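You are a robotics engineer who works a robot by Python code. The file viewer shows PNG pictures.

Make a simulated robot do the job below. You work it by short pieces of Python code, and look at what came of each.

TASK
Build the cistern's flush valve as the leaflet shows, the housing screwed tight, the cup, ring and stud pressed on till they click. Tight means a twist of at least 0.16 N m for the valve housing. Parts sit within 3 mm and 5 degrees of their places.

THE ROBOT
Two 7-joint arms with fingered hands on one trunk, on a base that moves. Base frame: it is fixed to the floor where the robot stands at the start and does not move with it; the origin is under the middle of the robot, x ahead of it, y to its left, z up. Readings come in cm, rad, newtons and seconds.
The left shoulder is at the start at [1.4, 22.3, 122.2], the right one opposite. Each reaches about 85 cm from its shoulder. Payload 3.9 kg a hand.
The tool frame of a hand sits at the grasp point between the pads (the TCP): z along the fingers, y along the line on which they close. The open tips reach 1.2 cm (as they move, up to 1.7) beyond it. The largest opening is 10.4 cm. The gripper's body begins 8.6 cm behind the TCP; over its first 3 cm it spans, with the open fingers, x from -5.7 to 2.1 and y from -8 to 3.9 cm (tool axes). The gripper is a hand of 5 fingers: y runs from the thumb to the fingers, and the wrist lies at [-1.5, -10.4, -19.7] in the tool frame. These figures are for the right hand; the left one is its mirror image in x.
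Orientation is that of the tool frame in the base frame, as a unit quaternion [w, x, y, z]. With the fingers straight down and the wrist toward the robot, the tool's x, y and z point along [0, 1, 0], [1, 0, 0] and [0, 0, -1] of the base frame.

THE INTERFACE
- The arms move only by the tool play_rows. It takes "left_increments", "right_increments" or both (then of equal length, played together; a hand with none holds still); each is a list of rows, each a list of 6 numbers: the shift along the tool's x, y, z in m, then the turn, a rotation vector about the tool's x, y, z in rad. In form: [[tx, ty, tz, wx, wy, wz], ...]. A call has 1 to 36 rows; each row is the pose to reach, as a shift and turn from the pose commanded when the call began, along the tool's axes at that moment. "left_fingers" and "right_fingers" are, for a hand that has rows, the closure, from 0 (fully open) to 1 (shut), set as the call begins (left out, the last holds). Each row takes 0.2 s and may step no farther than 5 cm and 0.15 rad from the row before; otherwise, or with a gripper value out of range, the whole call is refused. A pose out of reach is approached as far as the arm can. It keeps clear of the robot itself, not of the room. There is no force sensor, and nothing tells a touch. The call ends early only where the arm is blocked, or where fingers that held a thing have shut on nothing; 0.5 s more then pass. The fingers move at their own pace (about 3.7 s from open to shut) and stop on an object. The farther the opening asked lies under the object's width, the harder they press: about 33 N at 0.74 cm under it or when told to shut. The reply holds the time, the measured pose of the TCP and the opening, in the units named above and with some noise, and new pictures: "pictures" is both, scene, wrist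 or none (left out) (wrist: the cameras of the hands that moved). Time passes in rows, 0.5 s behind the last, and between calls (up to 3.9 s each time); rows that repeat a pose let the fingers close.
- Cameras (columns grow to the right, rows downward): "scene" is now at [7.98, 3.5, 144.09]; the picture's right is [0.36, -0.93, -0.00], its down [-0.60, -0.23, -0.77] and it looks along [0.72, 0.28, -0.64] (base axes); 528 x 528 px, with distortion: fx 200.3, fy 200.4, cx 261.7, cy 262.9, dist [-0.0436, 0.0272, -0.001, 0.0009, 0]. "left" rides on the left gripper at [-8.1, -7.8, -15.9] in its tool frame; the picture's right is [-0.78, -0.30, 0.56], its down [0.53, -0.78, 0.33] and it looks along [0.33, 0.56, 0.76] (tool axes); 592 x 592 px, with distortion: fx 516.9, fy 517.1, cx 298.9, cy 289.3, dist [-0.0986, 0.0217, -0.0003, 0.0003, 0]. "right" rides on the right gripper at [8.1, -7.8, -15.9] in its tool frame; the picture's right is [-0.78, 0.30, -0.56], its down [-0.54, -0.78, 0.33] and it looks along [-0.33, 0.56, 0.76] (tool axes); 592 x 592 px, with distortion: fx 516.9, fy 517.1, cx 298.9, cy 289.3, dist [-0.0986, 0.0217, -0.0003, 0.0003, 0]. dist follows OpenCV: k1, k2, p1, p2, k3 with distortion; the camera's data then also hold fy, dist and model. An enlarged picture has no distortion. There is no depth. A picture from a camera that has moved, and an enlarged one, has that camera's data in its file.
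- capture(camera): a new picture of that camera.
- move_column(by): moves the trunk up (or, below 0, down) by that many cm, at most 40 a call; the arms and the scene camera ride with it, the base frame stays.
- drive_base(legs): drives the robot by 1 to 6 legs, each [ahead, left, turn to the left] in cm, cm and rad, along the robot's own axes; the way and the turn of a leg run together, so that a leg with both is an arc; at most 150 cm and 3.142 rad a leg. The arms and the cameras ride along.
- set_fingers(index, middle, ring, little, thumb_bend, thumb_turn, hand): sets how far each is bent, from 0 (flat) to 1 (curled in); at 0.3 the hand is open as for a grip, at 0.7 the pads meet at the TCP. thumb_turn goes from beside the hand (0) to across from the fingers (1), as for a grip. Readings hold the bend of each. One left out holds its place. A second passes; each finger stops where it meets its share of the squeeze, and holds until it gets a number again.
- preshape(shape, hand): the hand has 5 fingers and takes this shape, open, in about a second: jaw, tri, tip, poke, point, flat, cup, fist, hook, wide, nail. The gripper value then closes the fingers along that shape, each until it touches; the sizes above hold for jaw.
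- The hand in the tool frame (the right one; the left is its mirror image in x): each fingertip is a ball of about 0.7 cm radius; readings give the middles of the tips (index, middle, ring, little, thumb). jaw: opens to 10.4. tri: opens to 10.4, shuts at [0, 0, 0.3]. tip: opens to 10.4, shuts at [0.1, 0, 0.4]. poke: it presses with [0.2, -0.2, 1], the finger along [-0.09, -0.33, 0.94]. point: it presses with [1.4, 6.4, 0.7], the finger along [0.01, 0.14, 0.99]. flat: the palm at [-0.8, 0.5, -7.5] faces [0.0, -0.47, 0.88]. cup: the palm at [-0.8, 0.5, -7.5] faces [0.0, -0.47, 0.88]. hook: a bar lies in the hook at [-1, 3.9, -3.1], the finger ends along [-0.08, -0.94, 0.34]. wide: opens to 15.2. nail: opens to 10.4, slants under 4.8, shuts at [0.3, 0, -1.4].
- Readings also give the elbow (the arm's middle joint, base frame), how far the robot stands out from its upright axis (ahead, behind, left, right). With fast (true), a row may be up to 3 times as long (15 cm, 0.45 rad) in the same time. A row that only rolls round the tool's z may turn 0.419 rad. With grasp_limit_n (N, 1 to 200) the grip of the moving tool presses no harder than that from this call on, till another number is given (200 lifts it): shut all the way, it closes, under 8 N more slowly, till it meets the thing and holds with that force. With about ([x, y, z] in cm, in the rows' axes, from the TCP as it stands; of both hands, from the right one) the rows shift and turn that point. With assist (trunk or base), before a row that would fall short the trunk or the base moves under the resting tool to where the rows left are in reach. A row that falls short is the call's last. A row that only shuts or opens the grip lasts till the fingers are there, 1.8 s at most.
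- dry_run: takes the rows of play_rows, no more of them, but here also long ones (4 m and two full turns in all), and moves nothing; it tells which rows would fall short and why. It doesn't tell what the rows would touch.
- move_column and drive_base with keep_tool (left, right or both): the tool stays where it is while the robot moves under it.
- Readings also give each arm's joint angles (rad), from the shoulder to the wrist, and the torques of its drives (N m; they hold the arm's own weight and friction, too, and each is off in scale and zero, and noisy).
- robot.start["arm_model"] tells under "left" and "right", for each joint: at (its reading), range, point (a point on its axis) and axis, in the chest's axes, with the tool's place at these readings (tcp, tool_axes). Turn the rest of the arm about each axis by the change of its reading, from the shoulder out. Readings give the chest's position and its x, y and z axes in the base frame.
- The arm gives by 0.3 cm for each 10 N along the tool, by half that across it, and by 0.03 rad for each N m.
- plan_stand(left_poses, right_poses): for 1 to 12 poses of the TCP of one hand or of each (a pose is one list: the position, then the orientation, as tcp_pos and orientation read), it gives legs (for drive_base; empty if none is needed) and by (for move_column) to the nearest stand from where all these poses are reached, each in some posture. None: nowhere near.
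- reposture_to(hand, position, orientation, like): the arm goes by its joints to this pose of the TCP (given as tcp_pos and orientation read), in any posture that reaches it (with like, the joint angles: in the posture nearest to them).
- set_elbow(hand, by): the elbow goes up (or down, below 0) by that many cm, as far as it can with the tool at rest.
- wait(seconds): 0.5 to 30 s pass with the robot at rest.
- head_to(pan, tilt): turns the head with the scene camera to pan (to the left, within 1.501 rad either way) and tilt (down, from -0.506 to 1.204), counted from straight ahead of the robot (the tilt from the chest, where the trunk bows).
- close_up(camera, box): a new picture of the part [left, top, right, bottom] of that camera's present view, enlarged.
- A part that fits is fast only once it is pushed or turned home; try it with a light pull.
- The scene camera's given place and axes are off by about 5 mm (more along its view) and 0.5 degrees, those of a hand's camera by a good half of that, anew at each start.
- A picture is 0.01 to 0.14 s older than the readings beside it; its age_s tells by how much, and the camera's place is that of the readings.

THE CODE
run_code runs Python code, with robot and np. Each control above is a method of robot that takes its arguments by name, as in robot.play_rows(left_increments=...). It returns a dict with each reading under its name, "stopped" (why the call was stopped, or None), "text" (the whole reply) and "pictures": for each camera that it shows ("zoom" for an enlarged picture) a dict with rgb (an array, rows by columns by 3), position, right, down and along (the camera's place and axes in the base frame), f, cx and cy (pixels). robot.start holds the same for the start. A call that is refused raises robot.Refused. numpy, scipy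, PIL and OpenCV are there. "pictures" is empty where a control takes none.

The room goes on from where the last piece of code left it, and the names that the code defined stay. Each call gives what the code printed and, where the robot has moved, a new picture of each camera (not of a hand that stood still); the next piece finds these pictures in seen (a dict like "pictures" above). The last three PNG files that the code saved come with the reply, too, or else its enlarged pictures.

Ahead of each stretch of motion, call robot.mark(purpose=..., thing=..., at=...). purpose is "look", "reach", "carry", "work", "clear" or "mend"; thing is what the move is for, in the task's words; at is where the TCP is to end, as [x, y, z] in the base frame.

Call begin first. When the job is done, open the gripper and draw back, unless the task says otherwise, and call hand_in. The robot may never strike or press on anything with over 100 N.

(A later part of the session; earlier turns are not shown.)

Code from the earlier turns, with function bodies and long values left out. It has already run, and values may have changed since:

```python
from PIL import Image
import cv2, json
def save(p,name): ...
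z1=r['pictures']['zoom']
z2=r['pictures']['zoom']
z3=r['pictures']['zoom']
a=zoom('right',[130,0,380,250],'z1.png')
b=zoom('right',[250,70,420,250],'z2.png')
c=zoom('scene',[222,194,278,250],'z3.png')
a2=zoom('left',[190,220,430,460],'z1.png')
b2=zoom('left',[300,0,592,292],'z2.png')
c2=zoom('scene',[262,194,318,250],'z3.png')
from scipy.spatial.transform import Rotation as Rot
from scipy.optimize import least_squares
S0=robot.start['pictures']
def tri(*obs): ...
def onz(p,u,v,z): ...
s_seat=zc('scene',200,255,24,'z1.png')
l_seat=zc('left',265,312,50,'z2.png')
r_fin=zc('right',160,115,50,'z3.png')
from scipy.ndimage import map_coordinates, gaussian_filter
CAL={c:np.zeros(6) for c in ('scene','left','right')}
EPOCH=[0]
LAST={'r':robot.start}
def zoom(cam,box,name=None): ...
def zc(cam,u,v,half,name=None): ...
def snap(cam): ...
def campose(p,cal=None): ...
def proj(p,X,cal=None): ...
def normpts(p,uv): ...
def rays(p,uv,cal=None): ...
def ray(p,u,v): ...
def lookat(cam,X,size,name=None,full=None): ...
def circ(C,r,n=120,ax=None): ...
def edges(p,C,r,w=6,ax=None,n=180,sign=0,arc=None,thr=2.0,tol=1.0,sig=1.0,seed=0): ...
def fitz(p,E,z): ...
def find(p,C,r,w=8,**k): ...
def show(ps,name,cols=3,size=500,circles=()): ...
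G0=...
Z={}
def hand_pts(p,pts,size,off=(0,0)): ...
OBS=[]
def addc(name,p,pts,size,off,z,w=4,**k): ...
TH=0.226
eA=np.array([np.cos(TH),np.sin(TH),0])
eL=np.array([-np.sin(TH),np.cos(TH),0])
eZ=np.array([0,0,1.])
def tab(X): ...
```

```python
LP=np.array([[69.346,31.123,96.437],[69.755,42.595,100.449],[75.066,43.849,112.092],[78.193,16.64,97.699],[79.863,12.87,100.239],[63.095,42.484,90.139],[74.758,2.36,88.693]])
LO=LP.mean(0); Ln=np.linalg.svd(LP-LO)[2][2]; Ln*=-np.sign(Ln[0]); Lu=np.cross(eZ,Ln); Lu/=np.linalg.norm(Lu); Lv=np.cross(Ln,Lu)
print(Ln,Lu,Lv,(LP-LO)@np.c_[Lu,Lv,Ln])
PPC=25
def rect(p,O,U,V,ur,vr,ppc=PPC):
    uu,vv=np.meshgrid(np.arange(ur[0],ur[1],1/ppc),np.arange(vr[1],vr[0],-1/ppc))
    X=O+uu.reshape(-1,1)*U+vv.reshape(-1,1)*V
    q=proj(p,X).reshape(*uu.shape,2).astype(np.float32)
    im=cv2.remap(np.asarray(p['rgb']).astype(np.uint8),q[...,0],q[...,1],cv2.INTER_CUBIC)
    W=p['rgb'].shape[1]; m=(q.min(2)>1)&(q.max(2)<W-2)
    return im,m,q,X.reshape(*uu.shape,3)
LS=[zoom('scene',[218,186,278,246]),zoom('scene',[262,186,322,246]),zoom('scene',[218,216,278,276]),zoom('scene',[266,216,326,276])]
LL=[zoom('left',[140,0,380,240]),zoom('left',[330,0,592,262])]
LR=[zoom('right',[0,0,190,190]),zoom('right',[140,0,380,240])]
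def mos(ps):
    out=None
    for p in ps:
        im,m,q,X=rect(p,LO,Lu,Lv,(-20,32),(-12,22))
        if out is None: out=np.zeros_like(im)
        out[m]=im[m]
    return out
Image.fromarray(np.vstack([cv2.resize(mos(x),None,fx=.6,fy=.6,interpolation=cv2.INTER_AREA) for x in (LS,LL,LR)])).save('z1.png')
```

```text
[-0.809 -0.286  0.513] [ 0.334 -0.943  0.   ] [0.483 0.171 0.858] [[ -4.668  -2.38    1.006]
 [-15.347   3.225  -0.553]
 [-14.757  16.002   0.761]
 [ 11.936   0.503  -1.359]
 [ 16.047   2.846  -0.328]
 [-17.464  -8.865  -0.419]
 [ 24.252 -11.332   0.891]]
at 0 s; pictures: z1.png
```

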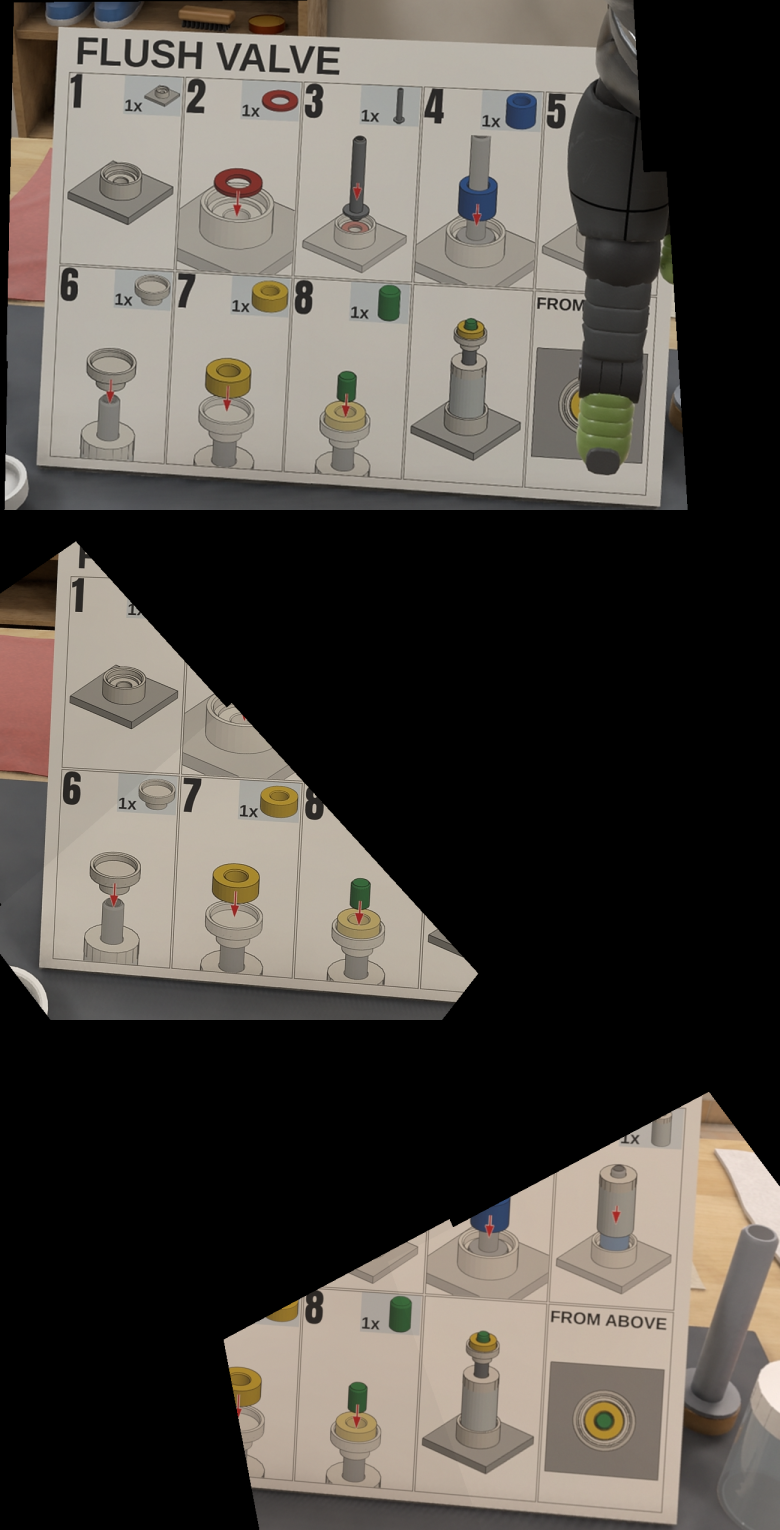

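```python
from scipy.sparse import lil_matrix
UR,VR=(-20,32),(-12,22)
def gray(im): 
    g=cv2.cvtColor(im,cv2.COLOR_RGB2GRAY).astype(np.float32); return cv2.GaussianBlur(g,(0,0),1.5)
def make_ref():
    global REF,RP
    REF=gray(mos(LS)); m=np.zeros(REF.shape,np.uint8)
    poly=[]
    for u,v in [(48,62),(425,80),(430,412),(36,386)]:
        o,d=ray(z1,u,v); X=o+d*((LO-o)@Ln)/(d@Ln); poly.append([((X-LO)@Lu-UR[0])*PPC,(VR[1]-(X-LO)@Lv)*PPC])
    cv2.fillPoly(m,[np.array(poly,np.int32)],255); m=cv2.erode(m,np.ones((25,25),np.uint8))
    RP=cv2.goodFeaturesToTrack(REF,70,0.03,45,mask=m,blockSize=15)[:,0].astype(int)
def match_leaf(p,sr=35,h=22,th=.9):
    im,m,q,X=rect(p,LO,Lu,Lv,UR,VR); g=gray(im); out=[]
    for i,(x,y) in enumerate(RP):
        if min(x,y)<h+sr or x+h+sr>=g.shape[1] or y+h+sr>=g.shape[0]: continue
        R_=cv2.matchTemplate(g[y-h-sr:y+h+sr+1,x-h-sr:x+h+sr+1],REF[y-h:y+h+1,x-h:x+h+1],cv2.TM_CCOEFF_NORMED)
        j,k=np.unravel_index(R_.argmax(),R_.shape)
        if R_[j,k]<th or min(j,k)==0 or max(j,k)==2*sr: continue
        yy,xx=y+j-sr,x+k-sr
        if not m[yy-h:yy+h+1,xx-h:xx+h+1].all(): continue
        nb=R_[j-1:j+2,k-1:k+2].astype(float); gr=np.array([nb[1,2]-nb[1,0],nb[2,1]-nb[0,1]])/2
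        H=np.array([[nb[1,2]+nb[1,0]-2*nb[1,1],(nb[2,2]+nb[0,0]-nb[0,2]-nb[2,0])/4],[0,nb[2,1]+nb[0,1]-2*nb[1,1]]]);H[1,0]=H[0,1]
        dx,dy=-np.linalg.solve(H,gr)
        if max(abs(dx),abs(dy))>1: continue
        P=LO+(UR[0]+(xx+dx)/PPC)*Lu+(VR[1]-(yy+dy)/PPC)*Lv
        out.append((i,*proj(p,P)[0]))
    return np.array(out).reshape(-1,3)
CIRC={'washer':[59.55,31.6,89.9,2.3],'stud':[52.9,29.28,92.4,.83],'cup':[58.56,43.39,91.97,2.65],'ring':[49.73,52.98,91.03,2.17],'seat':[64.3,56.3,92.6,3.6],'housing':[78,-3.2,99.1,2.9]}
CIRC={k:np.array(v,float) for k,v in CIRC.items()}
PRI={'scene':np.array([.35,.35,.6,.006,.006,.006]),'left':np.array([.2,.2,.35,.0035,.0035,.0035]),'right':np.array([.2,.2,.35,.0035,.0035,.0035])}
def cres(o,d,c):
    t=(c[2]-o[2])/d[:,2]; P=o+d*t[:,None]; v=P[:,:2]-c[:2]; rr=np.linalg.norm(v,axis=1); v=np.c_[v/rr[:,None],0*rr]
    n=np.cross(np.cross(eZ,v),d); n/=np.linalg.norm(n,axis=1)[:,None]
    return (rr-c[3])*np.abs((n*v).sum(1)),t
STAND={}  # epoch -> stand number
DEL={}
def BA(verbose=True,sp=.03,sr=.0007):
    global LO,Ln,Lu,Lv
    cams=list(CAL); names=sorted({n for n,_,_ in OBS})
    views=sorted({(p['cam'],p['ep']) for _,p,_ in OBS}|{(p['cam'],p['ep']) for p,_ in LOBS})
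    pre=[(n,p,normpts(p,E[::max(1,len(E)//30)])) for n,p,E in OBS]; lpre=[(p,M[:,0].astype(int),normpts(p,M[:,1:])) for p,M in LOBS if len(M)]
    base={}
    for p in [x[1] for x in pre]+[x[0] for x in lpre]: base[id(p)]=campose(p,{p['cam']:np.zeros(6)})
    x0=np.r_[np.concatenate([CAL[c] for c in cams]),np.concatenate([CIRC[n] for n in names]),0,0,0,np.zeros(6*len(views))]
    iL=18+4*len(names)
    def f(x,parts=False):
        cal={c:x[6*i:6*i+6] for i,c in enumerate(cams)}; dv={v:x[iL+3+6*i:iL+9+6*i] for i,v in enumerate(views)}
        RR={v:Rot.from_rotvec((cal[v[0]]+dv[v])[3:]).as_matrix() for v in views}
        def pose(p):
            v=(p['cam'],p['ep']); o,R=base[id(p)]; return o+R@(cal[v[0]]+dv[v])[:3],R@RR[v]
        r=[cal[c]/PRI[c] for c in cams]+[dv[v]/np.r_[[sp]*3,[sr]*3] for v in views]; rc=[];rl=[]
        for n,p,D in pre:
            o,R=pose(p); i=18+4*names.index(n); e,t=cres(o,D@R.T,x[i:i+4]); rc.append(e/(0.015+t*(.0004 if p['cam']=='scene' else .0003)))
        nn=Ln+x[iL]*Lu+x[iL+1]*Lv; OO=LO+x[iL+2]*Ln; S=np.zeros((len(RP),3));W=np.zeros(len(RP));tmp=[]
        for p,I,D in lpre:
            o,R=pose(p); d=D@R.T; t=((OO-o)@nn)/(d@nn); P=o+d*t[:,None]; S[I]+=P;W[I]+=1;tmp.append((I,P,t))
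        for I,P,t in tmp: rl.append((((P-S[I]/W[I,None])@np.c_[Lu,Lv])/(0.0004*t[:,None])).ravel())
        if parts: return rc,rl,dv
        return np.concatenate(r+rc+rl)
    s=least_squares(f,x0,loss='soft_l1',f_scale=2.5,x_scale='jac',max_nfev=25); x=s.x
    sd=np.sqrt(np.diag(np.linalg.pinv(s.jac.T@s.jac,rcond=1e-14,hermitian=True))); rc,rl,dv=f(x,True); DEL.update(dv)
    for i,c in enumerate(cams):
        CAL[c]=x[6*i:6*i+6].copy(); k=np.r_[1,1,1,1e3,1e3,1e3]
        if verbose: print(c,CAL[c]*k,'sd',sd[6*i:6*i+6]*k)
    for i,n in enumerate(names):
        CIRC[n]=x[18+4*i:22+4*i].copy()
        if verbose: print(n,CIRC[n],'sd',sd[18+4*i:22+4*i],'tab',tab(CIRC[n][:3]))
    nn=Ln+x[iL]*Lu+x[iL+1]*Lv; nn/=np.linalg.norm(nn); LO=LO+x[iL+2]*Ln
    Q=Rot.align_vectors([nn],[Ln])[0].as_matrix(); Ln,Lu,Lv=nn,Q@Lu,Q@Lv
    if verbose:
        print('rms circles',np.round([np.sqrt((e**2).mean()) for e in rc],1),'leaf',np.round([np.sqrt((e**2).mean()) for e in rl],1))
        print('view dev',{v:round(float(np.abs(d/np.r_[[sp]*3,[sr]*3]).max()),1) for v,d in dv.items()})
for it in range(2):
    make_ref(); LOBS=[(p,match_leaf(p)) for p in LS+LL+LR]; print([len(m) for _,m in LOBS]); BA()
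print(Ln,Lu,Lv)
```

```text
[30, 25, 26, 24, 8, 17, 15, 11]
scene [ 0.099  0.018 -0.34   6.071  5.099 -3.381] sd [0.221 0.228 0.371 2.334 2.56  2.174]
left [-0.041 -0.165  0.099  0.782 -2.274  1.79 ] sd [0.173 0.168 0.264 2.231 2.386 2.234]
right [-0.148  0.084 -0.151 -0.254  0.342 -3.638] sd [0.181 0.164 0.222 2.637 2.42  2.443]
cup [59.107 43.399 92.122  2.664] sd [0.383 0.306 0.557 0.031] tab [67.329 29.05  92.122]
housing [77.853 -3.312 99.615  2.9  ] sd [0.577 0.342 0.483 0.034] tab [ 75.131 -20.673  99.615]
ring [50.15  52.94  91.127  2.173] sd [0.304 0.397 0.564 0.025] tab [60.738 40.357 91.127]
seat [63.527 55.261 94.03   3.546] sd [0.441 0.434 0.549 0.043] tab [74.294 39.62  94.03 ]
stud [53.454 29.217 92.231  0.837] sd [0.324 0.191 0.549 0.01 ] tab [58.641 16.496 92.231]
washer [60.213 31.604 89.756  2.328] sd [0.393 0.211 0.583 0.027] tab [65.764 17.308 89.756]
rms circles [0.1 0.2 0.1 0.1 0.1 0.1 0.1 0.2 0.1 0.2 0.3 0.3] leaf [0.1 0.1 0.2 0.1 0.2 0.2 0.2 0.2]
view dev {('left', 0): 0.1, ('right', 0): 0.2, ('scene', 0): 0.1}
[30, 26, 26, 24, 8, 17, 14, 11]
scene [ 0.102  0.012 -0.34   5.957  5.052 -3.164] sd [0.221 0.228 0.37  2.339 2.566 2.174]
left [-0.03  -0.149  0.096  1.101 -2.451  1.668] sd [0.173 0.167 0.264 2.235 2.396 2.234]
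right [-0.14   0.069 -0.15  -0.522  0.146 -3.719] sd [0.18  0.164 0.222 2.663 2.42  2.448]
cup [59.097 43.393 92.133  2.663] sd [0.383 0.305 0.556 0.031] tab [67.318 29.047 92.133]
housing [77.868 -3.316 99.595  2.9  ] sd [0.577 0.341 0.482 0.034] tab [ 75.145 -20.68   99.595]
ring [50.138 52.926 91.148  2.172] sd [0.304 0.395 0.563 0.025] tab [60.723 40.345 91.148]
seat [63.513 55.25  94.044  3.545] sd [0.44  0.433 0.548 0.043] tab [74.279 39.613 94.044]
stud [53.446 29.216 92.238  0.837] sd [0.323 0.191 0.549 0.01 ] tab [58.634 16.496 92.238]
washer [60.207 31.602 89.762  2.328] sd [0.393 0.211 0.582 0.027] tab [65.758 17.307 89.762]
rms circles [0.1 0.2 0.1 0.1 0.1 0.1 0.1 0.2 0.1 0.2 0.3 0.3] leaf [0.1 0.1 0.1 0.1 0.2 0.2 0.1 0.2]
view dev {('left', 0): 0.1, ('right', 0): 0.2, ('scene', 0): 0.1}
[-0.84  -0.208  0.5  ] [ 0.264 -0.964  0.043] [0.473 0.168 0.865]
at 0 s; pictures: none, as the robot has not moved
```

```python
def coax(label,p,C,pts,size,off=(0,0),r=None,refine=True,**k):
    E=hand_pts(p,pts,size,off)
    def fit(E,x0):
        o,d=rays(p,E)
        s=least_squares(lambda x:cres(o,d,np.r_[C[:2],x[0],x[1] if r is None else r])[0]*30,x0,loss='soft_l1'); return s.x[0],(s.x[1] if r is None else r),np.sqrt((s.fun**2).mean())/30
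    best=min((fit(E,[C[2]+dz,1.5]) for dz in (0,-1,-2,-4,-8)),key=lambda t:t[2])
    print(label,'dz %.2f r %.3f rms %.3f'%(best[0]-C[2],best[1],best[2])); return best
C=CIRC['seat']
coax('seat chamfer outer',l_seat,C,[(88,320),(130,408),(195,437),(300,395),(391,220),(378,130)],592)
coax('seat bore',l_seat,C,[(105,320),(125,385),(190,430),(140,175)],592)
coax('seat step outer',l_seat,C,[(140,310),(152,370),(175,408),(155,230)],592)
coax('seat step inner',l_seat,C,[(163,310),(178,375),(210,415),(195,205)],592)
coax('seat floor',l_seat,C,[(178,305),(195,372),(240,412),(215,210)],592)
coax('seat hole chamfer',l_seat,C,[(229,295),(245,342),(280,356),(315,206),(350,235)],592)
coax('seat hole',l_seat,C,[(238,295),(252,338),(285,351),(315,215),(345,232)],592)
coax('seat hole bottom',l_seat,C,[(291,325),(302,285),(325,255),(348,244)],592)
coax('seat bottom',l_seat,C,[(310,510),(420,470),(500,365),(519,260),(490,160)],592)
p=Z['washer','left'];C=CIRC['washer']
coax('washer hole',p,C,[(118,592),(195,522),(251,568),(175,636)],400,(0,400))
coax('washer bottom',p,C,[(170,698),(250,677),(305,622)],400,(0,400),r=C[3])
p=Z['stud','left'];C=CIRC['stud']
coax('stud bottom',p,C,[(690,667),(730,683),(772,668),(788,635)],400,(400,400))
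coax('stud shoulder',p,C,[(659,592),(712,630),(773,583),(750,620)],400,(400,400))
p=Z['cup','left'];C=CIRC['cup']
coax('cup chamfer',p,C,[(867,602),(1010,455),(1112,555),(970,700)],400,(800,400))
coax('cup bore',p,C,[(877,602),(1010,464),(930,490),(1080,490),(905,670)],400,(800,400))
coax('cup floor',p,C,[(903,615),(1020,479),(945,515),(1080,497),(925,680)],400,(800,400))
coax('cup outer lower',p,C,[(1152,580),(1000,738),(1110,680),(1135,505)],400,(800,400),r=C[3])
coax('cup foot',Z['cup','scene'],C,[(968,267),(1000,279),(1035,271),(1052,253)],400,(800,0))
p=Z['ring','left'];C=CIRC['ring']
coax('ring chamfer',p,C,[(1333,590),(1392,521),(1443,585),(1388,652)],400,(1200,400))
coax('ring bore',p,C,[(1341,590),(1392,528),(1358,545),(1388,646)],400,(1200,400))
coax('ring bottom',p,C,[(1538,595),(1435,719),(1510,680),(1510,510)],400,(1200,400),r=C[3])
C=CIRC['housing']
coax('housing hole',b,C,[(259,365),(278,344),(315,388),(297,408)],592)
coax('housing cap low',b,C,[(191,372),(205,425),(240,463),(280,474)],592,r=C[3])
coax('housing bottom',b,C,[(67,485),(90,540),(145,568),(190,548)],592)
coax('housing bottom s',z3,C,[(234,372),(250,398),(285,408),(315,397)],528)
for z in (92.8,93.2,93.6):
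    C,r_=fitz(s_seat,hand_pts(s_seat,[(39,67),(100,32),(147,50),(90,86)],528),z); print(C,r_)
    coax('float bottom',s_seat,C,[(62,140),(100,157),(140,148),(164,122)],528,r=r_)
coax('float chamfer',s_seat,C,[(61,64),(97,43),(126,55),(90,75)],528)
```

```text
seat chamfer outer dz -0.00 r 3.130 rms 0.037
seat bore dz -0.19 r 2.974 rms 0.021
seat step outer dz -0.92 r 2.786 rms 0.021
seat step inner dz -1.30 r 2.590 rms 0.025
seat floor dz -1.47 r 2.352 rms 0.023
seat hole chamfer dz -1.52 r 1.317 rms 0.006
seat hole dz -1.63 r 1.205 rms 0.011
seat hole bottom dz 35.90 r 34.643 rms 0.000
seat bottom dz -3.06 r 3.564 rms 0.015
washer hole dz -0.02 r 1.209 rms 0.005
washer bottom dz -0.43 r 2.328 rms 0.016
stud bottom dz -2.82 r 0.958 rms 0.013
stud shoulder dz -0.20 r 0.965 rms 0.026
cup chamfer dz -0.05 r 2.366 rms 0.028
cup bore dz -0.13 r 2.233 rms 0.025
cup floor dz -0.92 r 2.175 rms 0.043
cup outer lower dz -1.21 r 2.663 rms 0.052
cup foot dz 52.17 r 65.128 rms 0.000
ring chamfer dz -0.05 r 1.162 rms 0.005
ring bore dz -0.16 r 1.051 rms 0.002
ring bottom dz -1.84 r 2.172 rms 0.024
housing hole dz 38.10 r 45.393 rms 0.000
housing cap low dz -1.83 r 2.900 rms 0.043
housing bottom dz -10.03 r 3.044 rms 0.042
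housing bottom s dz -18.82 r 8.536 rms 1.115
[71.561 67.995 92.8  ] 2.3002730732806174
float bottom dz -3.70 r 2.300 rms 0.042
[71.066 67.493 93.2  ] 2.282406271112938
float bottom dz -3.67 r 2.282 rms 0.042
[70.57 66.99 93.6 ] 2.2645394689497933
float bottom dz -3.64 r 2.265 rms 0.042
float chamfer dz 50.70 r 89.441 rms 0.000
at 0 s; pictures: none, as the robot has not moved
```

```python
# stem from right+scene
Cf,_=tri((z3,235,290),(b,138,305)); print('flange',Cf,tab(Cf),_)
o,d=ray(b,370,82); t=np.linalg.lstsq(np.c_[d,-eZ],Cf-o,rcond=None)[0]; print('stem top',o+d*t[0],t[1])
print(fitz(b,np.array([(351,70),(362,58),(390,93),(378,106)],float),(o+d*t[0])[2]))
AM=robot.start['arm_model']
def rod(w,t):
    K=np.array([[0,-w[2],w[1]],[w[2],0,-w[0]],[-w[1],w[0],0]]); return np.eye(3)+np.sin(t)*K+(1-np.cos(t))*K@K
AMn={h:dict(at=np.array(m['at']),rng=np.array(m['range']),pt=np.array(m['point']),ax=np.array(m['axis'])/np.linalg.norm(m['axis'],axis=1)[:,None],tcp=np.array(m['tcp']),R=Rot.from_matrix(np.array(m['tool_axes']).T).as_matrix()) for h,m in AM.items()}
def fk(h,q):
    m=AMn[h]; R=np.eye(3);t=np.zeros(3);P=[];A=[]
    for i in range(7):
        P.append(R@m['pt'][i]+t);A.append(R@m['ax'][i]); Ri=rod(m['ax'][i],q[i]-m['at'][i]); t=t+R@(m['pt'][i]-Ri@m['pt'][i]); R=R@Ri
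    p=R@m['tcp']+t;P=np.array(P);A=np.array(A)
    return p,R@m['R'],np.r_[np.cross(A,p-P).T,A.T],P
def ik(h,p,R,q0,it=60,mg=.06):
    m=AMn[h];q=np.array(q0,float);lo=m['rng'][:,0]+mg;hi=m['rng'][:,1]-mg; lo[3]=.3; Wt=np.r_[[1/30]*3,[1]*3]
    for k in range(it):
        pp,RR,J,P=fk(h,q); e=np.r_[p-pp,Rot.from_matrix(R@RR.T).as_rotvec()]*Wt
        if np.abs(e).max()<5e-4: return q,True
        J=J*Wt[:,None]; free=np.ones(7)
        for _ in range(2):
            Jf=J*free; dq=Jf.T@np.linalg.solve(Jf@Jf.T+1e-3*np.eye(6),e); bad=((q<=lo)&(dq<0))|((q>=hi)&(dq>0))
            if not bad.any(): break
            free[bad]=0
        q=np.clip(q+dq*min(1,.3/np.abs(dq).max()),lo,hi)
    return q,False
RD=np.array([[0,1,0],[1,0,0],[0,0,-1.]]).T
def ori(yaw,tx=0,ty=0):
    """yaw deg left of table-ahead; then tilts (deg) about tool x and tool y"""
    return rod(eZ,TH+np.radians(yaw))@RD@rod([1,0,0],np.radians(tx))@rod([0,1,0],np.radians(ty))
def W(a_,l_,z_): return a_*eA+l_*eL+z_*eZ
def chest_of(a0,l0,hd,dz=0):
    Rz=rod(eZ,TH+hd); return W(a0,l0,0)+Rz@np.array([-2.64,.31,122.23+dz]),Rz@np.array(robot.start['chest axes']).T
NAT={'left':AMn['left']['at'],'right':AMn['left']['at']*np.array([1,1,1,1,1,1,1])}
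for s in ([1,1,1,1,1,1,1],[1,1,1,1,-1,-1,1]): print(fk('right',AMn['left']['at']*s)[:2])
print(fk('right',AMn['right']['at'])[3])
```

```text
flange [84.039  0.649 92.014] [ 82.047 -18.199  92.014] [0.05, 0.05]
stem top [ 84.031   0.617 106.331] 14.31679943613838
(array([ 84.051,   0.596, 106.331]), np.float64(0.8838614012636704))
(array([ 45.949, -42.598,  -7.512]), array([[ 0.   ,  1.   ,  0.013],
       [ 1.   , -0.   ,  0.002],
       [ 0.002,  0.013, -1.   ]]))
(array([ 48.332, -37.565,  -4.847]), array([[ 0.15 , -0.441,  0.885],
       [-0.931,  0.238,  0.277],
       [-0.333, -0.865, -0.375]]))
[[  3.91 -15.61   0.03]
 [  3.91 -22.56   0.01]
 [ 12.33 -24.63   4.64]
 [ 32.27 -27.49  15.77]
 [ 34.39 -18.06  17.79]
 [ 35.21   2.37  20.  ]
 [ 38.58   2.39  15.65]]
at 0 s; pictures: none, as the robot has not moved
```

```python
SEEDS=[AMn['left']['at'],AMn['right']['at'],np.array([1.6,.3,-.8,1.0,1.2,-1.4,.4]),np.array([1.6,.3,-1.5,1.0,-1.7,1.6,-1.6])]
def yawrange(h,st,X,tx=0,ty=0,seeds=(0,),y0=None):
    c,Rc=chest_of(*st); p=Rc.T@(W(*X)-c); out=[]
    sh=c+Rc@AMn[h]['pt'][1]; v=tab(W(*X)-sh); y0=round(np.degrees(np.arctan2(v[1],v[0]))/10)*10 if y0 is None else y0
    for s in seeds:
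        q,ok=ik(h,p,Rc.T@ori(y0,tx,ty),SEEDS[s],150)
        if not ok: out.append(None); continue
        lim=[]
        for d in(-10,10):
            qq=q;y=y0
            while abs(y-y0)<180:
                q2,ok=ik(h,p,Rc.T@ori(y+d,tx,ty),qq)
                if not ok: break
                qq=q2;y+=d
            lim.append(y)
        out.append(tuple(lim))
    return out
for st in [(19,18,0.0),(19,20,.2),(19,24,.2),(19,20,.4),(19,25,.4),(19,30,.3),(19,40,0)]:
    print(st)
    print('  R stem',yawrange('right',st,(82,-18.2,104),seeds=(0,1)),'hous',yawrange('right',st,(75.1,-20.7,99),seeds=(0,1)),'screw',yawrange('right',st,(74.3,39.6,102),seeds=(0,1)),'high',yawrange('right',st,(74.3,39.6,119),seeds=(0,1)))
    print('  L washer',yawrange('left',st,(65.8,17.3,89)),'seat',yawrange('left',st,(74.3,39.6,93)),'float',yawrange('left',st,(84.4,50,92)),'float t',yawrange('left',st,(84.4,50,92),tx=-25))
```

```text
(19, 18, 0.0)
  R stem [(-100, 60), (-100, 0)] hous [(-140, 90), (-140, 10)] screw [(20, 70), (20, 50)] high [None, (40, 40)]
  L washer [(-180, 110)] seat [(-120, 140)] float [(-50, 80)] float t [(-50, 80)]
(19, 20, 0.2)
  R stem [(-120, 70), (-120, 0)] hous [(-160, 110), (-160, 10)] screw [(-30, 100), (-30, 50)] high [(-20, 90), (-20, 50)]
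  L washer [(-130, 60)] seat [(-90, 110)] float [(-30, 50)] float t [(-40, 60)]
(19, 24, 0.2)
  R stem [(-120, 60), (-120, 0)] hous [(-160, 90), (-160, 0)] screw [(-50, 110), (-50, 50)] high [(-40, 100), (-40, 50)]
  L washer [(-120, 40)] seat [(-100, 100)] float [(-30, 50)] float t [(-40, 60)]
(19, 20, 0.4)
  R stem [(-140, 90), (-140, 10)] hous [(-160, 160), (-200, 10)] screw [(-60, 130), (-60, 60)] high [(-50, 120), (-50, 60)]
  L washer [(-100, 30)] seat [(-70, 80)] float [None] float t [(-20, 50)]
(19, 25, 0.4)
  R stem [(-140, 80), (-140, 0)] hous [(-170, 120), (-170, 0)] screw [(-80, 140), (-80, 60)] high [(-70, 130), (-70, 60)]
  L washer [(-80, 0)] seat [(-70, 70)] float [None] float t [(-30, 40)]
(19, 30, 0.3)
  R stem [(-120, 50), (-120, -10)] hous [(-160, 80), (-160, -10)] screw [(-90, 140), (-90, 60)] high [(-70, 130), (-70, 50)]
  L washer [(-80, -10)] seat [(-80, 70)] float [(-20, 30)] float t [(-40, 50)]
(19, 40, 0)
  R stem [(-70, -10), (-70, -30)] hous [(-100, 10), (-100, -20)] screw [(-90, 120), (-90, 40)] high [(-70, 110), (-70, 40)]
  L washer [(-100, -10)] seat [(-110, 80)] float [(-70, 60)] float t [(-70, 60)]
at 0 s; pictures: none, as the robot has not moved
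```

```python
st=(19,26,.3)
print('  R stem',yawrange('right',st,(82,-18.2,104)),'hous',yawrange('right',st,(75.1,-20.7,99)),'screw',yawrange('right',st,(74.3,39.6,102),seeds=(0,1)),'high',yawrange('right',st,(74.3,39.6,119)))
print(ori(0,0,-30).T@eZ)
for tx in (0,-15): print('L float',[yawrange('left',st,X,tx=tx,ty=-30) for X in [(84.4,50,92),(74.3,39.6,112),(74.3,39.6,96)]])
def quat(R): x,y,z,w=Rot.from_matrix(R).as_quat(); return [float(w),float(x),float(y),float(z)]
def q2R(q): return Rot.from_quat([q[1],q[2],q[3],q[0]]).as_matrix()
CMD={}
def took(r,show_=('t',)):
    LAST['r']=r; EPOCH[0]+=1
    if r.get('stopped'): print('STOPPED',r['stopped'])
    return r
def meas(h): r=LAST['r']; return np.array(r[h+'_tcp_pos'],float),q2R(r[h+'_orientation'])
Rz=rod(eZ,TH+st[2]); P=Rz.T@(W(61,14,112)-W(st[0],st[1],0)); R=Rz.T@ori(15)
q,ok=ik('right',np.array(robot.start['chest axes'])@(P-robot.start['chest position']),np.array(robot.start['chest axes'])@R,SEEDS[0]); print(P,q,ok)
robot.mark(purpose='reach',thing='red sealing washer',at=P.tolist())
try:
    r=took(robot.reposture_to(hand='right',position=P.tolist(),orientation=quat(R),like=q.tolist())); print(r['text'])
except robot.Refused as e: print('refused',e)
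```

```text
R stem [(-130, 70)] hous [(-160, 90)] screw [(-80, 130), (-80, 60)] high [(-60, 120)]
[-0.5    0.    -0.866]
L float [[None], [(-40, 110)], [(-40, 110)]]
L float [[(0, 80)], [(-50, 70)], [(-50, 90)]]
[ 36.578 -23.876 112.   ] [ 1.204  1.066 -0.718  2.403  1.188 -1.832  1.119] True
t: 5.7
left_tcp_pos: [43.26, 42.46, 113.99]
left_orientation: [0.0, 0.707, 0.707, -0.002]
left_width: 10.35
left_shape: jaw
left_bend: [0.3, 0.3, 0.3, 0.3, 0.3, 0.97]
left_fingertips: [[-0.58, 5.76, 0.34], [1.11, 5.97, 0.38], [2.76, 6.02, -0.04], [4.29, 5.68, -1.92], [-0.07, -5.97, 0.21]]
left_joint angles: [1.086, 1.41, -0.63, 1.897, 1.368, -1.433, 0.424]
left_joint torques: [8.16, 6.42, 6.5, -0.14, -0.26, 0.62, -0.03]
left_elbow: [7.53, 54.7, 120.54]
right_tcp_pos: [36.65, -23.97, 112.04]
right_orientation: [0.002, 0.722, 0.692, 0.0]
right_width: 10.37
right_shape: jaw
right_bend: [0.3, 0.3, 0.3, 0.3, 0.3, 0.97]
right_fingertips: [[0.52, 5.76, 0.33], [-1.15, 5.88, 0.46], [-2.77, 5.95, -0.02], [-4.33, 5.79, -1.93], [0.03, -5.94, 0.22]]
right_joint angles: [1.199, 1.063, -0.709, 2.402, 1.183, -1.84, 1.117]
right_joint torques: [11.01, 3.32, 5.99, 0.32, -1.06, 0.43, 0.05]
right_elbow: [18.26, -50.39, 117.33]
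trunk travel left (down, up): [-33.6, 5.5]
robot x, y, heading: [0.16, -0.03, 0.001]
stands out: [51.0, 34.5, 61.4, 57.6]
chest position: [-2.62, 0.2, 122.16]
chest axes: [[0.9999, 0.0, -0.0125], [0.0, 1.0, -0.0006], [0.0125, 0.0006, 0.9999]]
head pan, tilt: [0.37, 0.682]
at 6 s; pictures: scene, right
```

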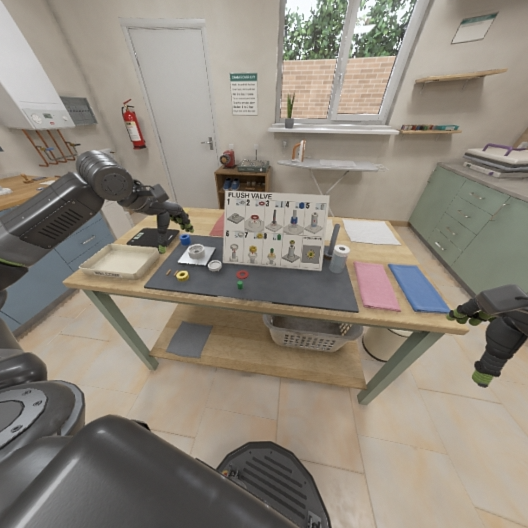

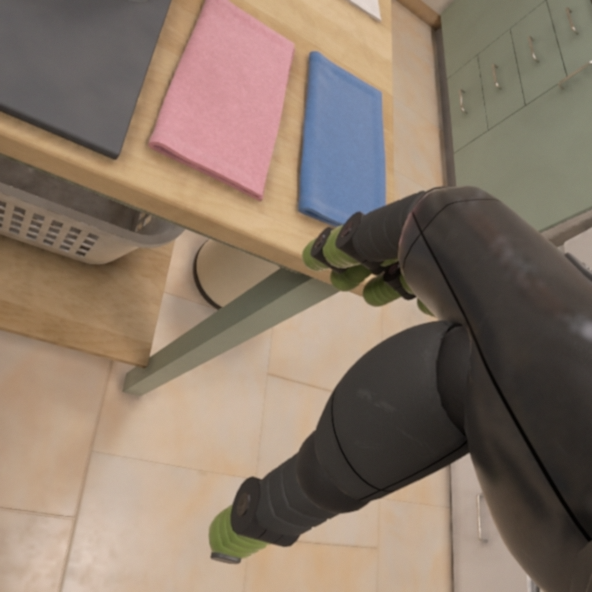

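```python
S1=snap('scene')
s1_stem=lookat('scene',[82,-1,98],11,'z1.png',S1)
s1_top=lookat('scene',[84,.6,106],3,None,S1); s1_fl=lookat('scene',[84,.6,92],3,None,S1); s1_h=lookat('scene',[77.9,-3.3,95],7,None,S1)
s1_5=zoom('scene',[300,200,334,240]); s1_3=zoom('scene',[260,208,288,236]); s1_3b=zoom('scene',[268,196,292,220])
show([s1_top,s1_fl,s1_h,s1_5,s1_3,s1_3b],'z2.png',3,500)
for st in [(20,27,.25),(20,28,.2),(21,27,.2)]:
    print(st,'  R stem',yawrange('right',st,(82,-18.2,104)),'hous',yawrange('right',st,(75.1,-20.7,99)),'screw',yawrange('right',st,(74.3,39.6,102)),'high',yawrange('right',st,(74.3,39.6,119)))
    for tx in (0,-15): print('   L float',[yawrange('left',st,X,tx=tx,ty=-30,y0=30) for X in [(84.4,50,92),(74.3,39.6,112),(74.3,39.6,96)]])
```

```text
(20, 27, 0.25)   R stem [(-130, 60)] hous [(-160, 90)] screw [(-80, 130)] high [(-60, 120)]
   L float [[(0, 100)], [(-50, 110)], [(-50, 90)]]
   L float [[(-10, 90)], [(-60, 100)], [(-50, 90)]]
(20, 28, 0.2)   R stem [(-120, 60)] hous [(-160, 80)] screw [(-70, 130)] high [(-60, 120)]
   L float [[(-10, 100)], [(-60, 100)], [(-60, 90)]]
   L float [[(-20, 90)], [(-60, 100)], [(-60, 90)]]
(21, 27, 0.2)   R stem [(-130, 60)] hous [(-160, 90)] screw [(-70, 130)] high [(-60, 120)]
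   L float [[(-10, 110)], [(-60, 100)], [(-60, 90)]]
   L float [[(-20, 100)], [(-70, 110)], [(-60, 90)]]
at 6 s; pictures: z1.png, z2.png
```

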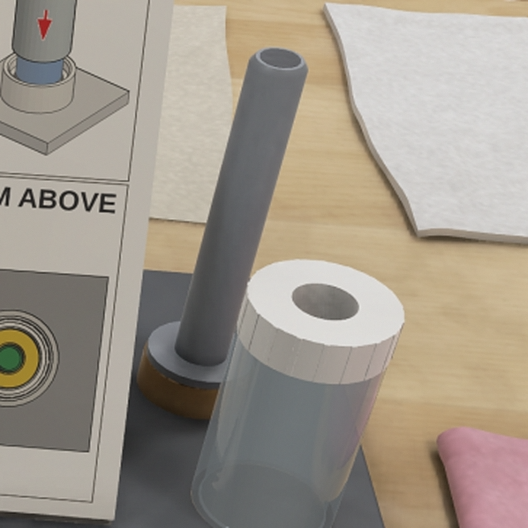

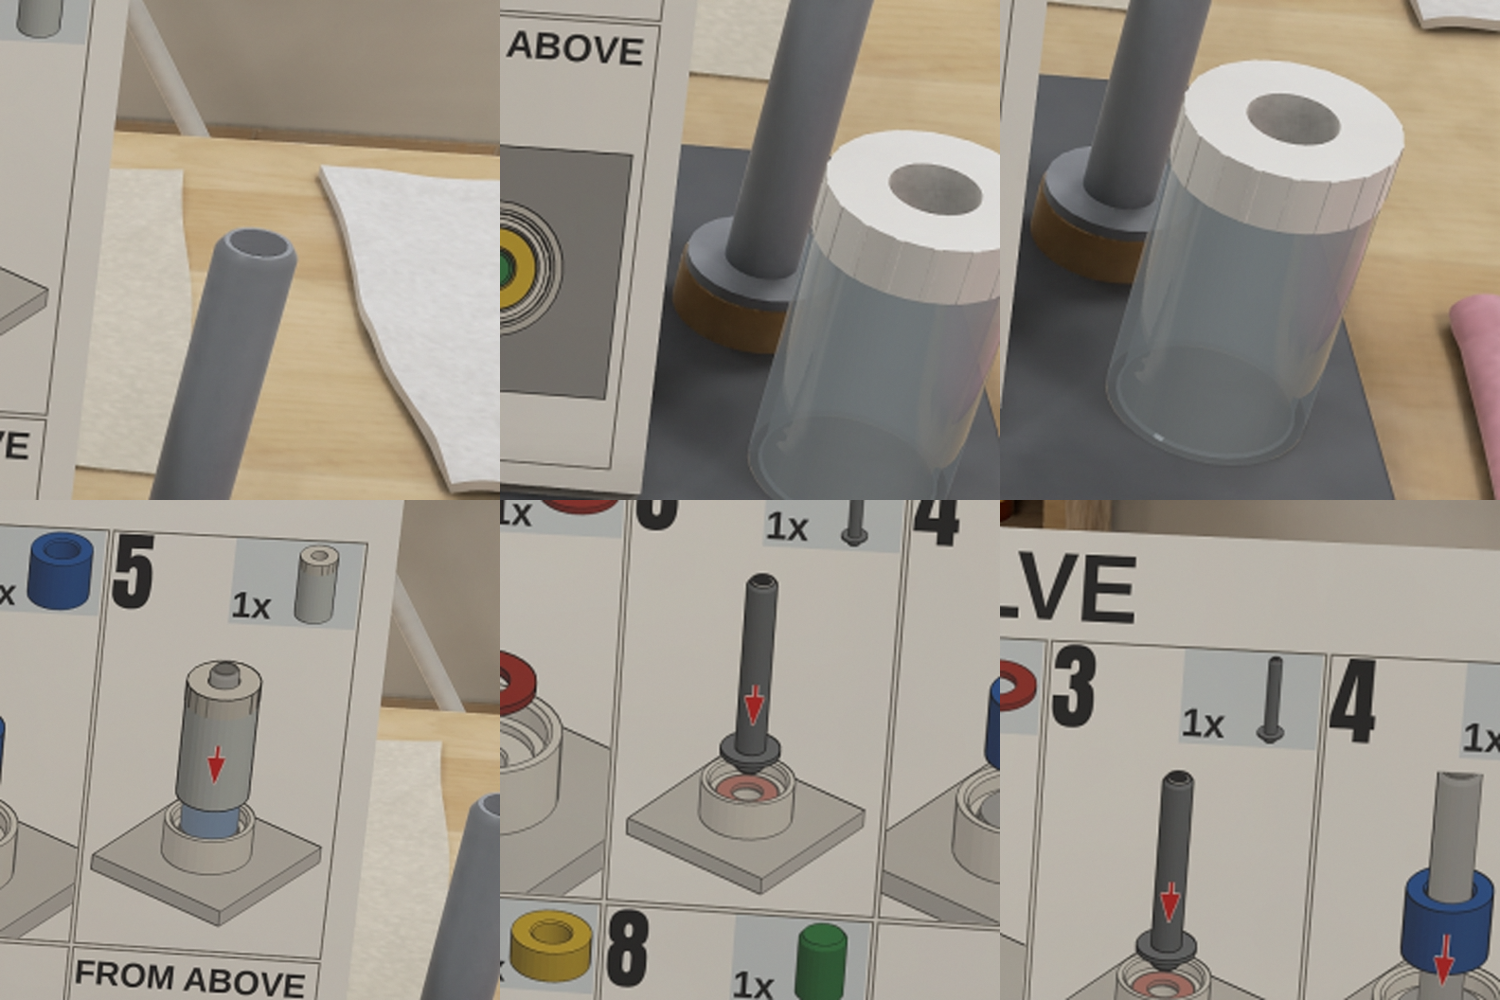

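```python
st=(20.5,27.5,.22)
x0,y0,h0=LAST['r']['robot x, y, heading']; th=TH+st[2]-h0
D=(W(st[0],st[1],0)-[x0,y0,0])[:2]; V=np.array([[np.sin(th),-(1-np.cos(th))],[1-np.cos(th),np.sin(th)]])/th
leg=np.linalg.solve(V,D); print(leg,th)
robot.mark(purpose='reach',thing='red sealing washer',at=(W(st[0],st[1],0)+rod(eZ,th)@meas('right')[0]).tolist())
r=took(robot.drive_base(legs=[[float(leg[0]),float(leg[1]),float(th)]])); print(r['text'])
```

```text
[20.422 27.865] 0.445
t: 8.5
left_tcp_pos: [34.76, 88.57, 114.02]
left_orientation: [0.002, 0.537, 0.843, -0.001]
left_width: 10.38
left_shape: jaw
left_bend: [0.3, 0.3, 0.3, 0.3, 0.3, 0.97]
left_fingertips: [[-0.58, 5.76, 0.34], [1.11, 5.97, 0.38], [2.76, 6.02, -0.04], [4.29, 5.68, -1.92], [-0.07, -5.97, 0.21]]
left_joint angles: [1.086, 1.412, -0.63, 1.897, 1.37, -1.433, 0.422]
left_joint torques: [7.99, 6.83, 6.74, -0.06, -0.23, 0.57, 0.0]
left_elbow: [-2.55, 84.22, 120.56]
right_tcp_pos: [56.72, 25.52, 112.06]
right_orientation: [0.002, 0.554, 0.832, 0.0]
right_width: 10.37
right_shape: jaw
right_bend: [0.3, 0.3, 0.3, 0.3, 0.3, 0.97]
right_fingertips: [[0.52, 5.76, 0.33], [-1.15, 5.88, 0.46], [-2.77, 5.95, -0.02], [-4.33, 5.79, -1.93], [0.03, -5.94, 0.22]]
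right_joint angles: [1.199, 1.061, -0.709, 2.402, 1.183, -1.84, 1.117]
right_joint torques: [11.74, 2.91, 5.17, 0.75, -1.09, 0.3, 0.06]
right_elbow: [51.04, -6.43, 116.78]
trunk travel left (down, up): [-33.6, 5.5]
robot x, y, heading: [13.8, 31.36, 0.439]
stands out: [51.0, 34.4, 61.4, 57.5]
chest position: [11.16, 30.65, 122.15]
chest axes: [[0.9057, 0.4238, -0.013], [-0.4238, 0.9057, -0.0014], [0.0112, 0.0068, 0.9999]]
head pan, tilt: [0.37, 0.682]
at 8 s; pictures: scene, right, left
```

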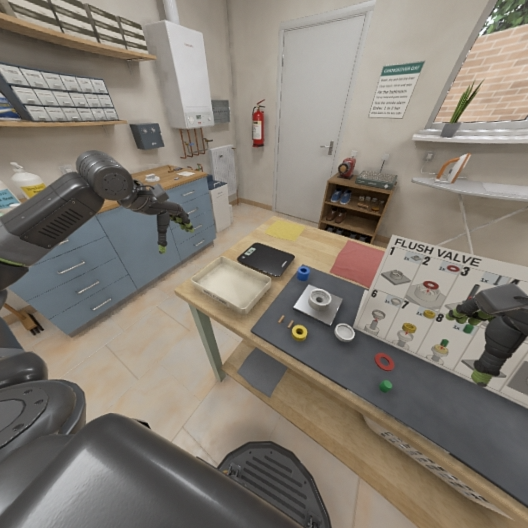

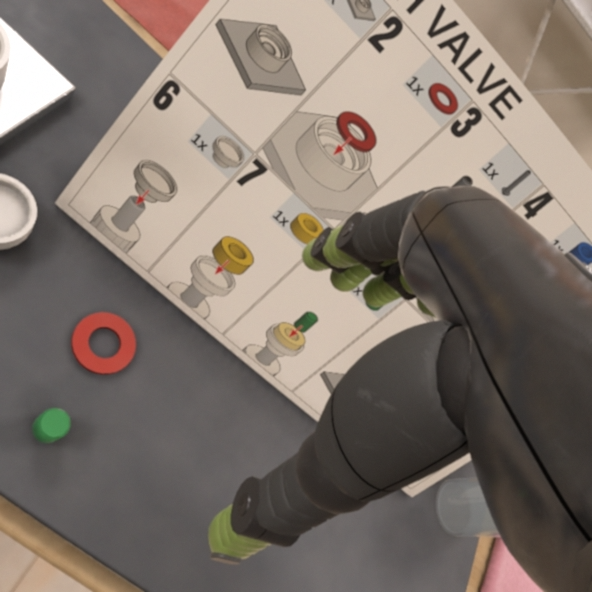

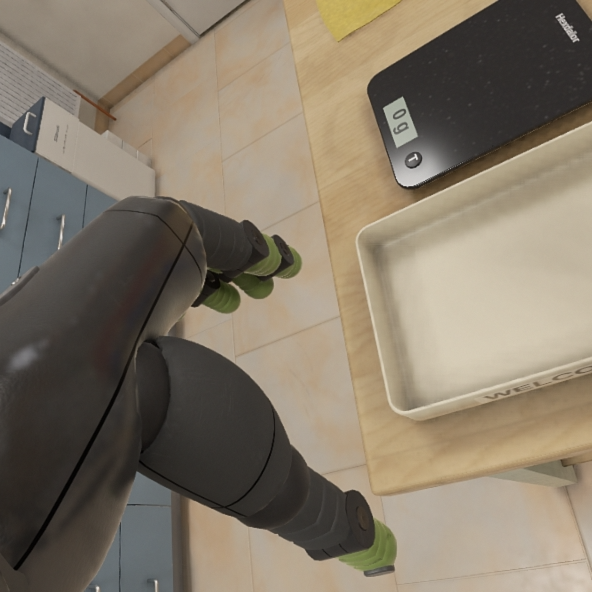

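```python
def observe(cam,names,full=None,w=30,add=True,**k):
    full=full or snap(cam); ps=[]
    for n in names:
        c_=CIRC[n]; p=lookat(cam,c_[:3],c_[3]*1.25+.8,None,full); ps.append(p)
        try:
            kk=dict(k); 
            if n=='stud': kk.setdefault('thr',1.)
            E=edges2(p,c_[:3],c_[3],w,**kk); C,r_=fitz(p,E,c_[2]); E,C,r_=find(p,C,r_,3,**kk)
            print(n,cam,'d',C[:2]-c_[:2],'r %.3f/%.3f'%(r_,c_[3]),len(E))
            if add: OBS.append((n,p,E))
        except Exception as e: print(n,'fail',e)
    return ps
def edges2(p,C,r,w,ax=None,arc=None,**k):
    """coarse 2D shift search with fixed size, then local edges"""
    img=gaussian_filter(np.asarray(p['rgb'],float),(1.5,1.5,0)); gy,gx=np.gradient(img,axis=(0,1))
    uv=proj(p,circ(C,r,72,ax)); T=np.roll(uv,-1,0)-np.roll(uv,1,0); N=np.c_[T[:,1],-T[:,0]]; N/=np.linalg.norm(N,axis=1)[:,None]
    H=img.shape[0]; sh=np.arange(-w,w+1); dx,dy=np.meshgrid(sh,sh); best=(-1,)
    for sc in (.985,1,1.015):
        S=np.zeros(dx.shape)
        for q,nn in zip((uv-uv.mean(0))*sc+uv.mean(0),N):
            x=np.clip(int(round(q[0]))+dx,0,H-1);y=np.clip(int(round(q[1]))+dy,0,H-1)
            S+=np.sqrt(np.clip(np.linalg.norm(gx[y,x]*nn[0]+gy[y,x]*nn[1],axis=-1),0,15))
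        if S.max()>best[0]: best=(S.max(),dx.ravel()[S.argmax()],dy.ravel()[S.argmax()],sc)
    q=proj(p,C)[0]+best[1:3]; o,d=ray(p,*q); C2=o+d*np.linalg.norm(np.array(C)-o)
    return edges(p,C2,r*best[3],3,ax=ax,arc=arc,**k)
def leafobs(cam,full,spots,size=9):
    for u,v in spots:
        p=lookat(cam,LO+u*Lu+v*Lv,size,None,full); M=match_leaf(p); LOBS.append((p,M)); print('leaf',cam,len(M))
CIRC['float']=np.array([71.25,67.7,93.05,2.29]); CIRC['stemtop']=np.array([84.05,.6,106.3,.88])
addc('float',s_seat,[(39,67),(100,32),(147,50),(90,86)],528,(0,0),93.05,thr=1.)
addc('stemtop',b,[(351,70),(362,58),(390,93),(378,106)],592,(0,0),106.3,w=2)
addc('stemtop',s1_top,[(222,241),(255,227),(292,245),(258,261)],500,(0,0),106.3,w=2)
addc('housing',s1_h,[(1184,108),(1270,60),(1403,130),(1320,182)],500,(1000,0),99.6)
F=snap('scene'); ps=observe('scene',['washer','stud','cup','ring','seat','float'],F); leafobs('scene',F,[(-9,-1),(-7,10)])
F=snap('right'); ps+=observe('right',['washer','stud','cup'],F,w=50); leafobs('right',F,[(-9,-1),(-7,10)])
robot.mark(purpose='look',thing='the parts of the flush valve',at=meas('right')[0].tolist())
r=took(robot.head_to(pan=-0.3,tilt=0.72))
F=snap('scene'); ps+=observe('scene',['washer','stud','cup','ring','seat','float'],F); leafobs('scene',F,[(-9,-1),(-7,10)])
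show(ps+[s1_top],'z1.png',4,400)
```

```text
float scene [71.251 67.733 93.05 ] 2.269 179
stemtop right [ 84.106   0.62  106.3  ] 0.904 169
stemtop scene [ 83.768   0.399 106.3  ] 0.887 150
housing scene [77.84 -3.33 99.6 ] 2.891 180
washer scene d [-0.061  0.557] r 2.332/2.328 180
stud scene d [-0.063  0.551] r 0.842/0.837 170
cup scene d [-0.067  0.572] r 2.668/2.663 179
ring scene d [-0.08   0.577] r 2.174/2.172 180
seat scene d [-0.064  0.599] r 3.550/3.545 180
float scene d [-0.066  0.59 ] r 2.273/2.290 180
leaf scene 14
leaf scene 13
washer right d [0.097 0.19 ] r 2.329/2.328 180
stud right d [0.104 0.177] r 0.837/0.837 180
cup right d [0.065 0.17 ] r 2.660/2.663 86
leaf right 13
leaf right 13
washer scene d [0.1   0.259] r 2.330/2.328 180
stud scene d [0.108 0.256] r 0.845/0.837 165
cup scene d [0.102 0.262] r 2.666/2.663 179
ring scene d [0.103 0.265] r 2.173/2.172 179
seat scene d [0.111 0.275] r 3.548/3.545 166
float scene d [0.109 0.274] r 2.271/2.290 180
leaf scene 15
leaf scene 17
at 10 s; pictures: scene, z1.png
```

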